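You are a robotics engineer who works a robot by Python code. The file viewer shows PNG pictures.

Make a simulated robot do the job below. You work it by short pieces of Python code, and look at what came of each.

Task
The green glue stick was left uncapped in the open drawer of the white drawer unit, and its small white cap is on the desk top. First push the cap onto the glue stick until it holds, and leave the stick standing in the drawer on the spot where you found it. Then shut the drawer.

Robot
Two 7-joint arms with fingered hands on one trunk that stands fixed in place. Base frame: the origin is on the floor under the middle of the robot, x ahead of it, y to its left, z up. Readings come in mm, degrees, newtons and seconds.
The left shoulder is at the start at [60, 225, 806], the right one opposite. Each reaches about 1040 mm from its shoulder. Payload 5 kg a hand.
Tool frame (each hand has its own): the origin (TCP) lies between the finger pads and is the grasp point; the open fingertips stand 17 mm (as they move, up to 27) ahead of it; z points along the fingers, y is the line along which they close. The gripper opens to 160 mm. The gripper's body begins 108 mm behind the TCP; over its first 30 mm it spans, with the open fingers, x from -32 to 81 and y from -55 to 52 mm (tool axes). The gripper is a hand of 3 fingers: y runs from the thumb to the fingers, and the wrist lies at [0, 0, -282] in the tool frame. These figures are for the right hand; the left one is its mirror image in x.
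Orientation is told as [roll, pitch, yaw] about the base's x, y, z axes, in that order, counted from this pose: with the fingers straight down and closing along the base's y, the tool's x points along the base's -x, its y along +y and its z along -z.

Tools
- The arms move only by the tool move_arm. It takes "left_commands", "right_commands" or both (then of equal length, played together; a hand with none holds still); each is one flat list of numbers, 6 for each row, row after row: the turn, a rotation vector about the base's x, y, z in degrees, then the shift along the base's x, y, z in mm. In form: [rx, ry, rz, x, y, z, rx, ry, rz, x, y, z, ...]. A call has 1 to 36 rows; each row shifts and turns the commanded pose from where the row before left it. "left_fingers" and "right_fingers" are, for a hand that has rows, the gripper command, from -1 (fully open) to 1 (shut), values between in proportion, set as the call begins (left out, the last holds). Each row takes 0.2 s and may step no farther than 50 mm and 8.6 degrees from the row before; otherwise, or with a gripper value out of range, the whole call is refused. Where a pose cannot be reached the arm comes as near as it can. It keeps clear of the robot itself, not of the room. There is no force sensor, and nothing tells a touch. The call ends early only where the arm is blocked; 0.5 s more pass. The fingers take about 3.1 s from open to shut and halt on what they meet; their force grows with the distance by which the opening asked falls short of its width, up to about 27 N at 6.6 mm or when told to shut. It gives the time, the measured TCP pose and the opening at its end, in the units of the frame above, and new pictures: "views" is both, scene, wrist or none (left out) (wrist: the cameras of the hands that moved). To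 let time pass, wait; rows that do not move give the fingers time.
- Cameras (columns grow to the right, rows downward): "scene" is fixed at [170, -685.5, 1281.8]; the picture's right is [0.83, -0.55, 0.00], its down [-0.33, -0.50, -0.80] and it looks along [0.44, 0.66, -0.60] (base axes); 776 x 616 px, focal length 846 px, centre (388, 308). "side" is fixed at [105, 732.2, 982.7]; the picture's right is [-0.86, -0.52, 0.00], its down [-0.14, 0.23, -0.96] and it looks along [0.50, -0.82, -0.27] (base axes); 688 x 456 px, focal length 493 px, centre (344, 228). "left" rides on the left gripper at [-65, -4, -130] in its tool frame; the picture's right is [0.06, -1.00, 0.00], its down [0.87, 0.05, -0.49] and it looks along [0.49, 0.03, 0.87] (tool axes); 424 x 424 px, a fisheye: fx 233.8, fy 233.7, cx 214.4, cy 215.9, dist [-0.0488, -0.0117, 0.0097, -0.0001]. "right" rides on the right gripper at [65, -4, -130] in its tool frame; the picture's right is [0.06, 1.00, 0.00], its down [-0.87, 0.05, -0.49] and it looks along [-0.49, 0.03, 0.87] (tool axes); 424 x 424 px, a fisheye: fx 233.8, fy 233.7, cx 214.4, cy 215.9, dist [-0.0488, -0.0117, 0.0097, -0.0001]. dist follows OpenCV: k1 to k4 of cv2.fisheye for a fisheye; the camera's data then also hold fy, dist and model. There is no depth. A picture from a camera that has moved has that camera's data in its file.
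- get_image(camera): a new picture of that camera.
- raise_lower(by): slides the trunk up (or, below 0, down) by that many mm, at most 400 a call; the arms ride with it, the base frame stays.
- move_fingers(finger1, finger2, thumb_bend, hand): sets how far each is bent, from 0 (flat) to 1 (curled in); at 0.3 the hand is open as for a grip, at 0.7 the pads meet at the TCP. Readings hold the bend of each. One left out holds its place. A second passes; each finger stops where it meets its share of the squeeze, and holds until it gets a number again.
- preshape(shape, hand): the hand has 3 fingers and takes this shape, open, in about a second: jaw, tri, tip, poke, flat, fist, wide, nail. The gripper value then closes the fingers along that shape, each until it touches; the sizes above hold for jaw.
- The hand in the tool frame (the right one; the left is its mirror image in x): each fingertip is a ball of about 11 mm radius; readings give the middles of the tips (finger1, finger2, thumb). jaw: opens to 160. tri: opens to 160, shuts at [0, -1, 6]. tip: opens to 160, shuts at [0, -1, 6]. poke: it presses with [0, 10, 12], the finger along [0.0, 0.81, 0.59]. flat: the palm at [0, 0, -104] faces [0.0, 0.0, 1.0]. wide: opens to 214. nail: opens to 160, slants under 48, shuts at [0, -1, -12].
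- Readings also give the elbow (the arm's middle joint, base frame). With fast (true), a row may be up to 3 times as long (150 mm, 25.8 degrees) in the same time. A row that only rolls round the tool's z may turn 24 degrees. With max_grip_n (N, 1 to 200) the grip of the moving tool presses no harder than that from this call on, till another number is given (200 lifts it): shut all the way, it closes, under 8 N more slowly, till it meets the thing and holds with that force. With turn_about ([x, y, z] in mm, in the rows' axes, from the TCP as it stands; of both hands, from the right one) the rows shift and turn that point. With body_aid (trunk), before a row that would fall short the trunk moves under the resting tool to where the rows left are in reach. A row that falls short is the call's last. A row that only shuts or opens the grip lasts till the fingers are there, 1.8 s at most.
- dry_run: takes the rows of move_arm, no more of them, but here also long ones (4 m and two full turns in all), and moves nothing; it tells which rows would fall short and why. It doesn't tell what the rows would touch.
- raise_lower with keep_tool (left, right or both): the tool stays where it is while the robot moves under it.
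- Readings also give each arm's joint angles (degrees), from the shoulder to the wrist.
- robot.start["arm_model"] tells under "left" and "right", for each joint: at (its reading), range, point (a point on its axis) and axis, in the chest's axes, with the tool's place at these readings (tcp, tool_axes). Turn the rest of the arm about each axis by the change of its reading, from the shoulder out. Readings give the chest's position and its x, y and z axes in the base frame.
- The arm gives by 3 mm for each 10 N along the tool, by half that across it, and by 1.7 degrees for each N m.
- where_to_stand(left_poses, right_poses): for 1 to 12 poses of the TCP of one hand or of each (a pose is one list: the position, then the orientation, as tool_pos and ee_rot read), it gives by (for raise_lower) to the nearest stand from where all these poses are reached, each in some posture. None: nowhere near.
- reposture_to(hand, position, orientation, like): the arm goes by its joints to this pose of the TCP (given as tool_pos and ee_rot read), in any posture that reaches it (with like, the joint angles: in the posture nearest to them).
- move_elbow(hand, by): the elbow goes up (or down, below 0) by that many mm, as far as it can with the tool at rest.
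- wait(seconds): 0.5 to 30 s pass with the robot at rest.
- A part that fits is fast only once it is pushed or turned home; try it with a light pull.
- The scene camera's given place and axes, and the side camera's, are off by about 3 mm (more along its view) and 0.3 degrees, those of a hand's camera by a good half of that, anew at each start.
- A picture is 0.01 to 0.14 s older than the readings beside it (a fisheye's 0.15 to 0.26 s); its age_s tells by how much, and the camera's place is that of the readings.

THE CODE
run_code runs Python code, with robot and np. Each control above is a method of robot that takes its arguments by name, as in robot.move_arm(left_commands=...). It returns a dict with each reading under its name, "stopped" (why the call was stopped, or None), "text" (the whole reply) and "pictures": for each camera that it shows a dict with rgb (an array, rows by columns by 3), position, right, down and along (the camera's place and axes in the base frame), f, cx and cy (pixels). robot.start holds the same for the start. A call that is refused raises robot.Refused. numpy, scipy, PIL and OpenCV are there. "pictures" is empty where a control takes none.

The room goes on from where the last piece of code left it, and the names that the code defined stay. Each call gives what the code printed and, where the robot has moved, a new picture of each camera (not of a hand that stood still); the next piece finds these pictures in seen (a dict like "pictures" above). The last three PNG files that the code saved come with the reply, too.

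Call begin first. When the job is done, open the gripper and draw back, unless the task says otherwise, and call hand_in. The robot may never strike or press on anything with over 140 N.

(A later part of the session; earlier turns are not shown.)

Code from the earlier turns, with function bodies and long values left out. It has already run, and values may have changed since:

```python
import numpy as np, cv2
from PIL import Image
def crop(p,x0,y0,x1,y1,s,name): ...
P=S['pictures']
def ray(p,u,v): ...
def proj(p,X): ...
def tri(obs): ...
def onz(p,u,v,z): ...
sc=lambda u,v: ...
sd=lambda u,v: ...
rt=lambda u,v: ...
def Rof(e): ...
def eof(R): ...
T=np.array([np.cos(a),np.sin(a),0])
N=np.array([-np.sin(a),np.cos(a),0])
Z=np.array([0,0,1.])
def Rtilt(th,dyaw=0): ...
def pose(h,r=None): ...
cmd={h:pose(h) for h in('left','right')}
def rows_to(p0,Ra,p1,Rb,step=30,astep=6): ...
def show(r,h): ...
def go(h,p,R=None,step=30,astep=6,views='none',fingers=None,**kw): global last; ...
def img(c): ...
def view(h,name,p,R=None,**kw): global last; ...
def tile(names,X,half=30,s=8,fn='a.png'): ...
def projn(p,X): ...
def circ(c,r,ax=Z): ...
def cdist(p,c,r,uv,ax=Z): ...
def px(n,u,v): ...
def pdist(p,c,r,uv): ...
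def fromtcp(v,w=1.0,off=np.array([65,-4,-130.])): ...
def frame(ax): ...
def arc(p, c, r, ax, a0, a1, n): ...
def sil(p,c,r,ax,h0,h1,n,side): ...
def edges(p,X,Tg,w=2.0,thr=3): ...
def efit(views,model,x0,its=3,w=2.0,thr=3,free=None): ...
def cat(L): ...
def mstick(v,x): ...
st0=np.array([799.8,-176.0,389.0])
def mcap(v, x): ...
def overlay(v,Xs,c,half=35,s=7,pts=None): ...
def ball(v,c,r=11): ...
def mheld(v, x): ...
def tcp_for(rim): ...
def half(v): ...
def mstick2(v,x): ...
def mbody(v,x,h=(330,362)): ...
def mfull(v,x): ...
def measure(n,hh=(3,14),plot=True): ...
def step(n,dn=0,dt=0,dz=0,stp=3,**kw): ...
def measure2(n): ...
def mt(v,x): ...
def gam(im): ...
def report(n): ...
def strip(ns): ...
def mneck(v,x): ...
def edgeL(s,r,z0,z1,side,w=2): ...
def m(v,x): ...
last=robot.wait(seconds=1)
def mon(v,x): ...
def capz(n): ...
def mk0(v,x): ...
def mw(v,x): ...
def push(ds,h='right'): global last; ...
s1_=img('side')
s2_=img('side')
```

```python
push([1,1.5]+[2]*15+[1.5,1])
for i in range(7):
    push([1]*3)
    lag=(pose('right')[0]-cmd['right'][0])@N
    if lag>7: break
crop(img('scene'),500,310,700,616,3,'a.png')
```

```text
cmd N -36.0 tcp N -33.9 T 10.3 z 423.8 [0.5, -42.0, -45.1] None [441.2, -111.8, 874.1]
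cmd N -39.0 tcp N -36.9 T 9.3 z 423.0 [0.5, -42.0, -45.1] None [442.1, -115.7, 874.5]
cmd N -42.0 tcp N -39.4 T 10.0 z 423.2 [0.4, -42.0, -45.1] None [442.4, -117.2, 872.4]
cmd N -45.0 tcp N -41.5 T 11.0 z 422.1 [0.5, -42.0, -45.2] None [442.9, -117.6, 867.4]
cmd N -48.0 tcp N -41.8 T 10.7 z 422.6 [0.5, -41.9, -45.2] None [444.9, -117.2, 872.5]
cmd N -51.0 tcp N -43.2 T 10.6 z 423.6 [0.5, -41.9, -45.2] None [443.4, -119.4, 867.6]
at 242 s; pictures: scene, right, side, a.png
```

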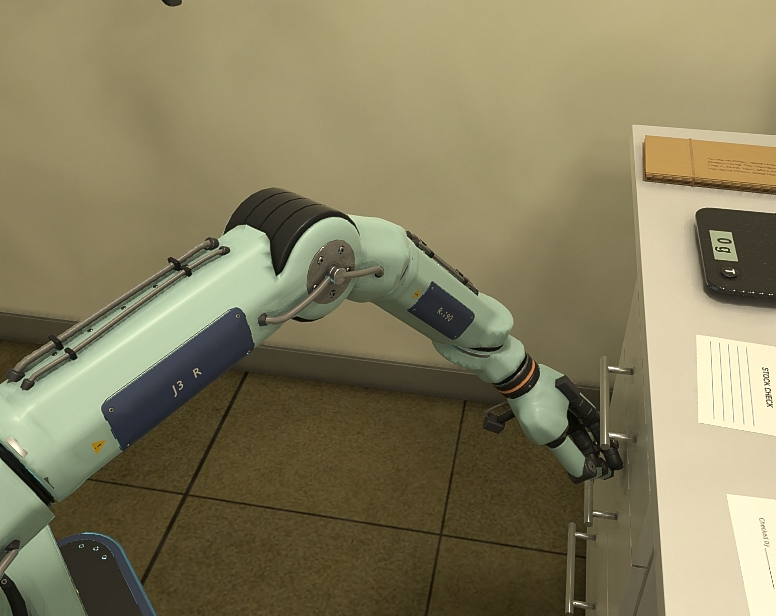

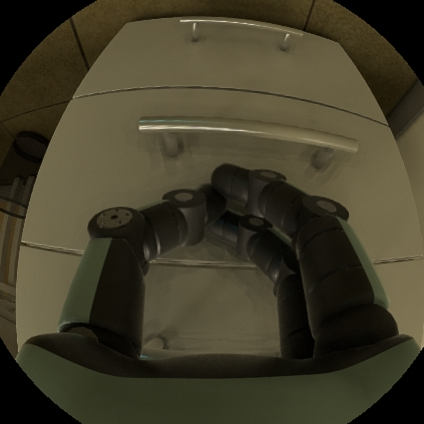

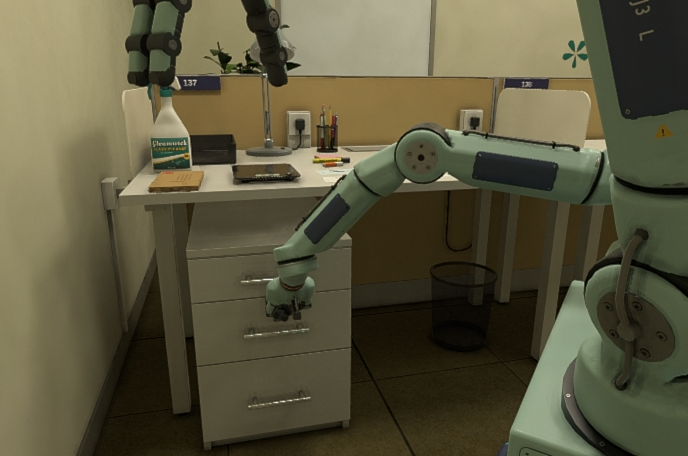

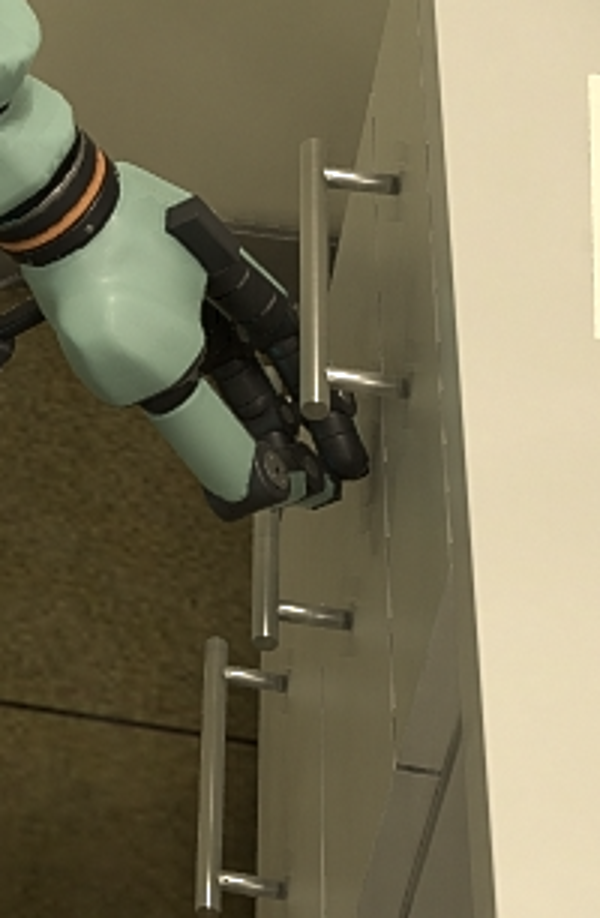

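```python
push([-2,-3,-4,-6,-10,-15,-20,-25,-25,-25,-25,-15])
go('right',cmd['right'][0]+60*N+200*Z,Rtilt(25),fingers=-1,max_grip_n=200)
last=robot.wait(seconds=3); show(last,'right')
e1=img('scene'); e2=img('side')
crop(e1,540,330,700,616,4,'a.png')
Image.fromarray(np.hstack([np.array(Image.fromarray(q['rgb'][60:456,110:420]).resize((620,792),Image.BICUBIC)) for q in (P['side'],e2)])).save('b.png')
```

```text
cmd N 124.0 tcp N 125.8 T 7.4 z 422.6 [0.5, -42.1, -45.1] None [391.7, -24.0, 920.3]
t 247.3 stop None right [674.6, -38.3, 623.1] [0.3, -24.9, -44.8] w 159.7 J [-34.0, 52.0, -9.8, 88.1, -61.4, 59.5, -3.8] elb [345.4, -125.9, 1075.8]
t 250.3 stop None right [674.7, -38.1, 623.1] [0.4, -24.9, -44.7] w 159.7 J [-34.0, 52.0, -9.8, 88.0, -61.4, 59.6, -3.8] elb [346.6, -123.8, 1074.4]
at 250 s; pictures: scene, right, side, a.png, b.png
```

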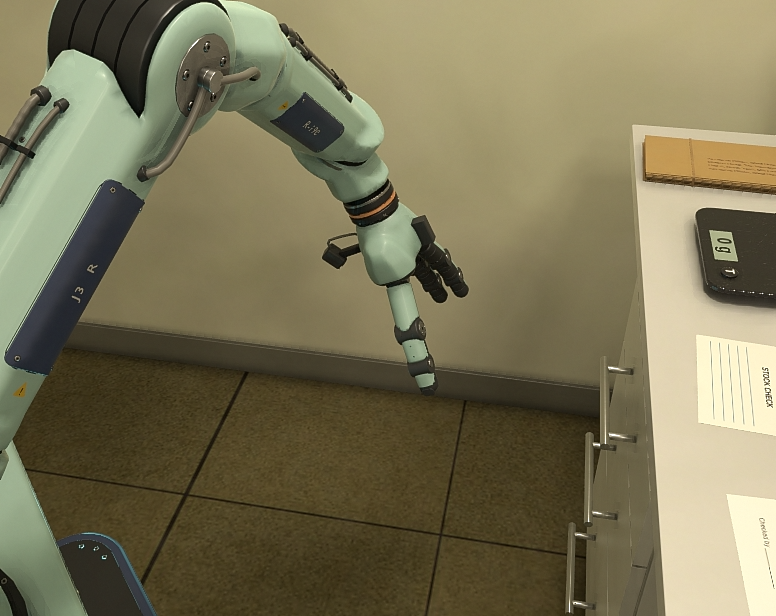

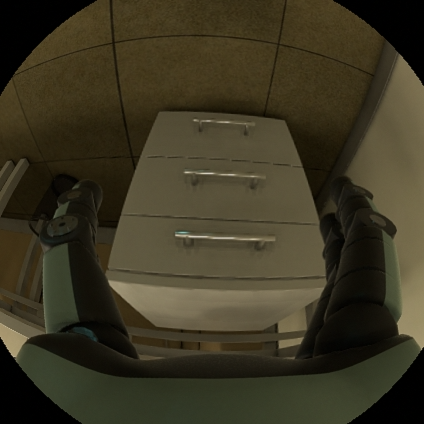

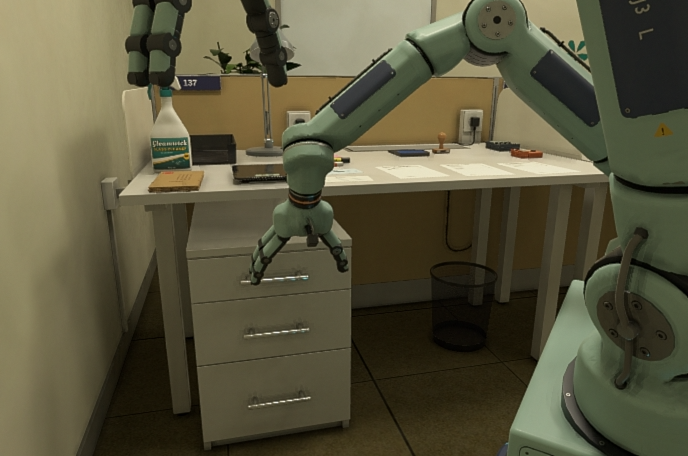

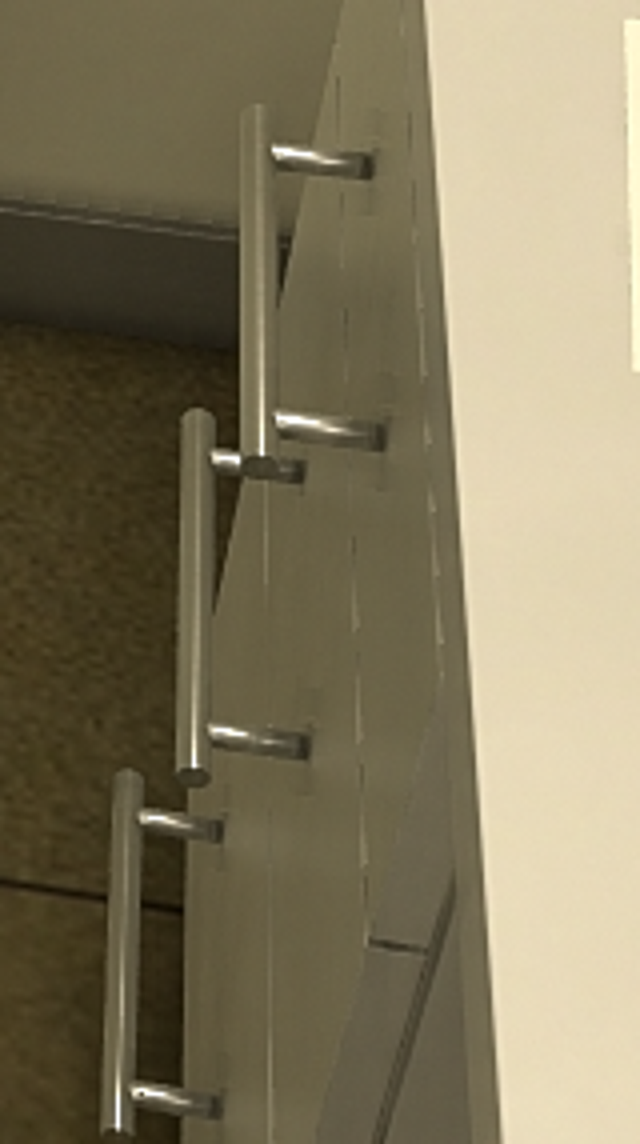

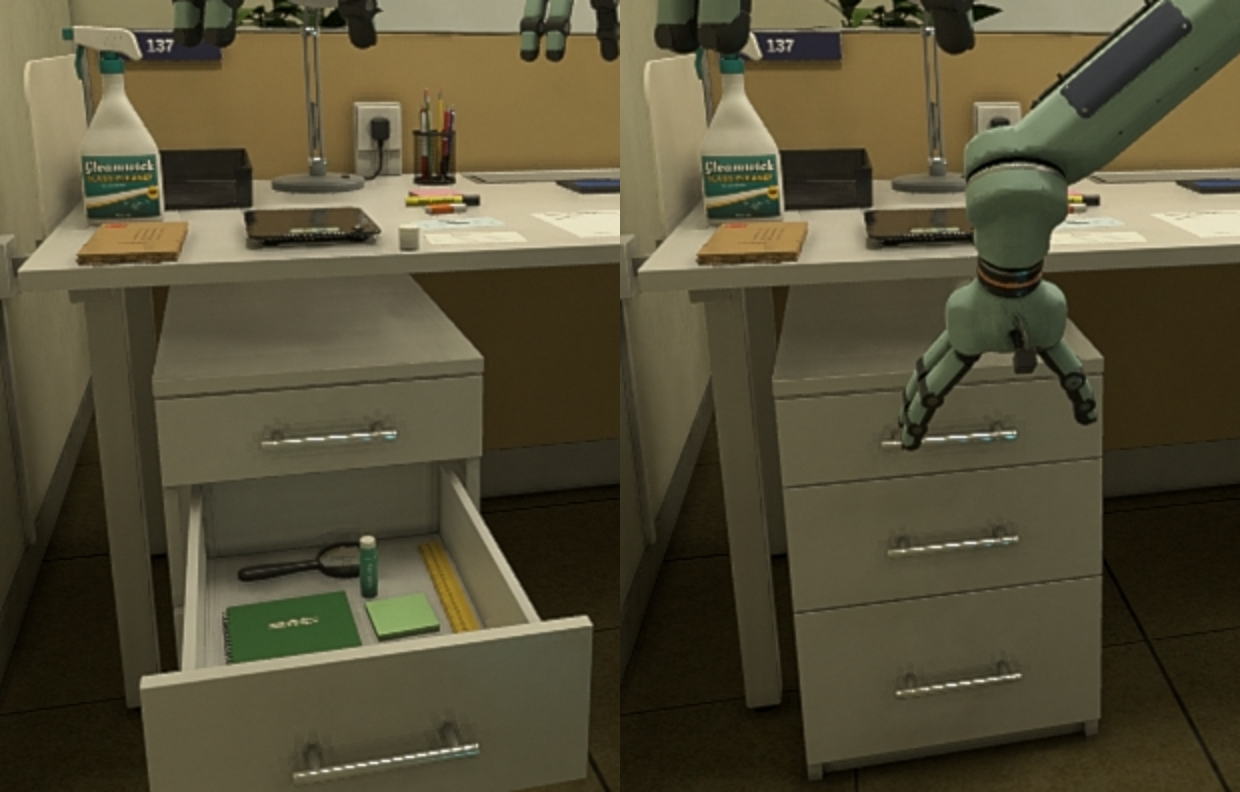

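Request:
hand_in()

```text
Handed in.
```

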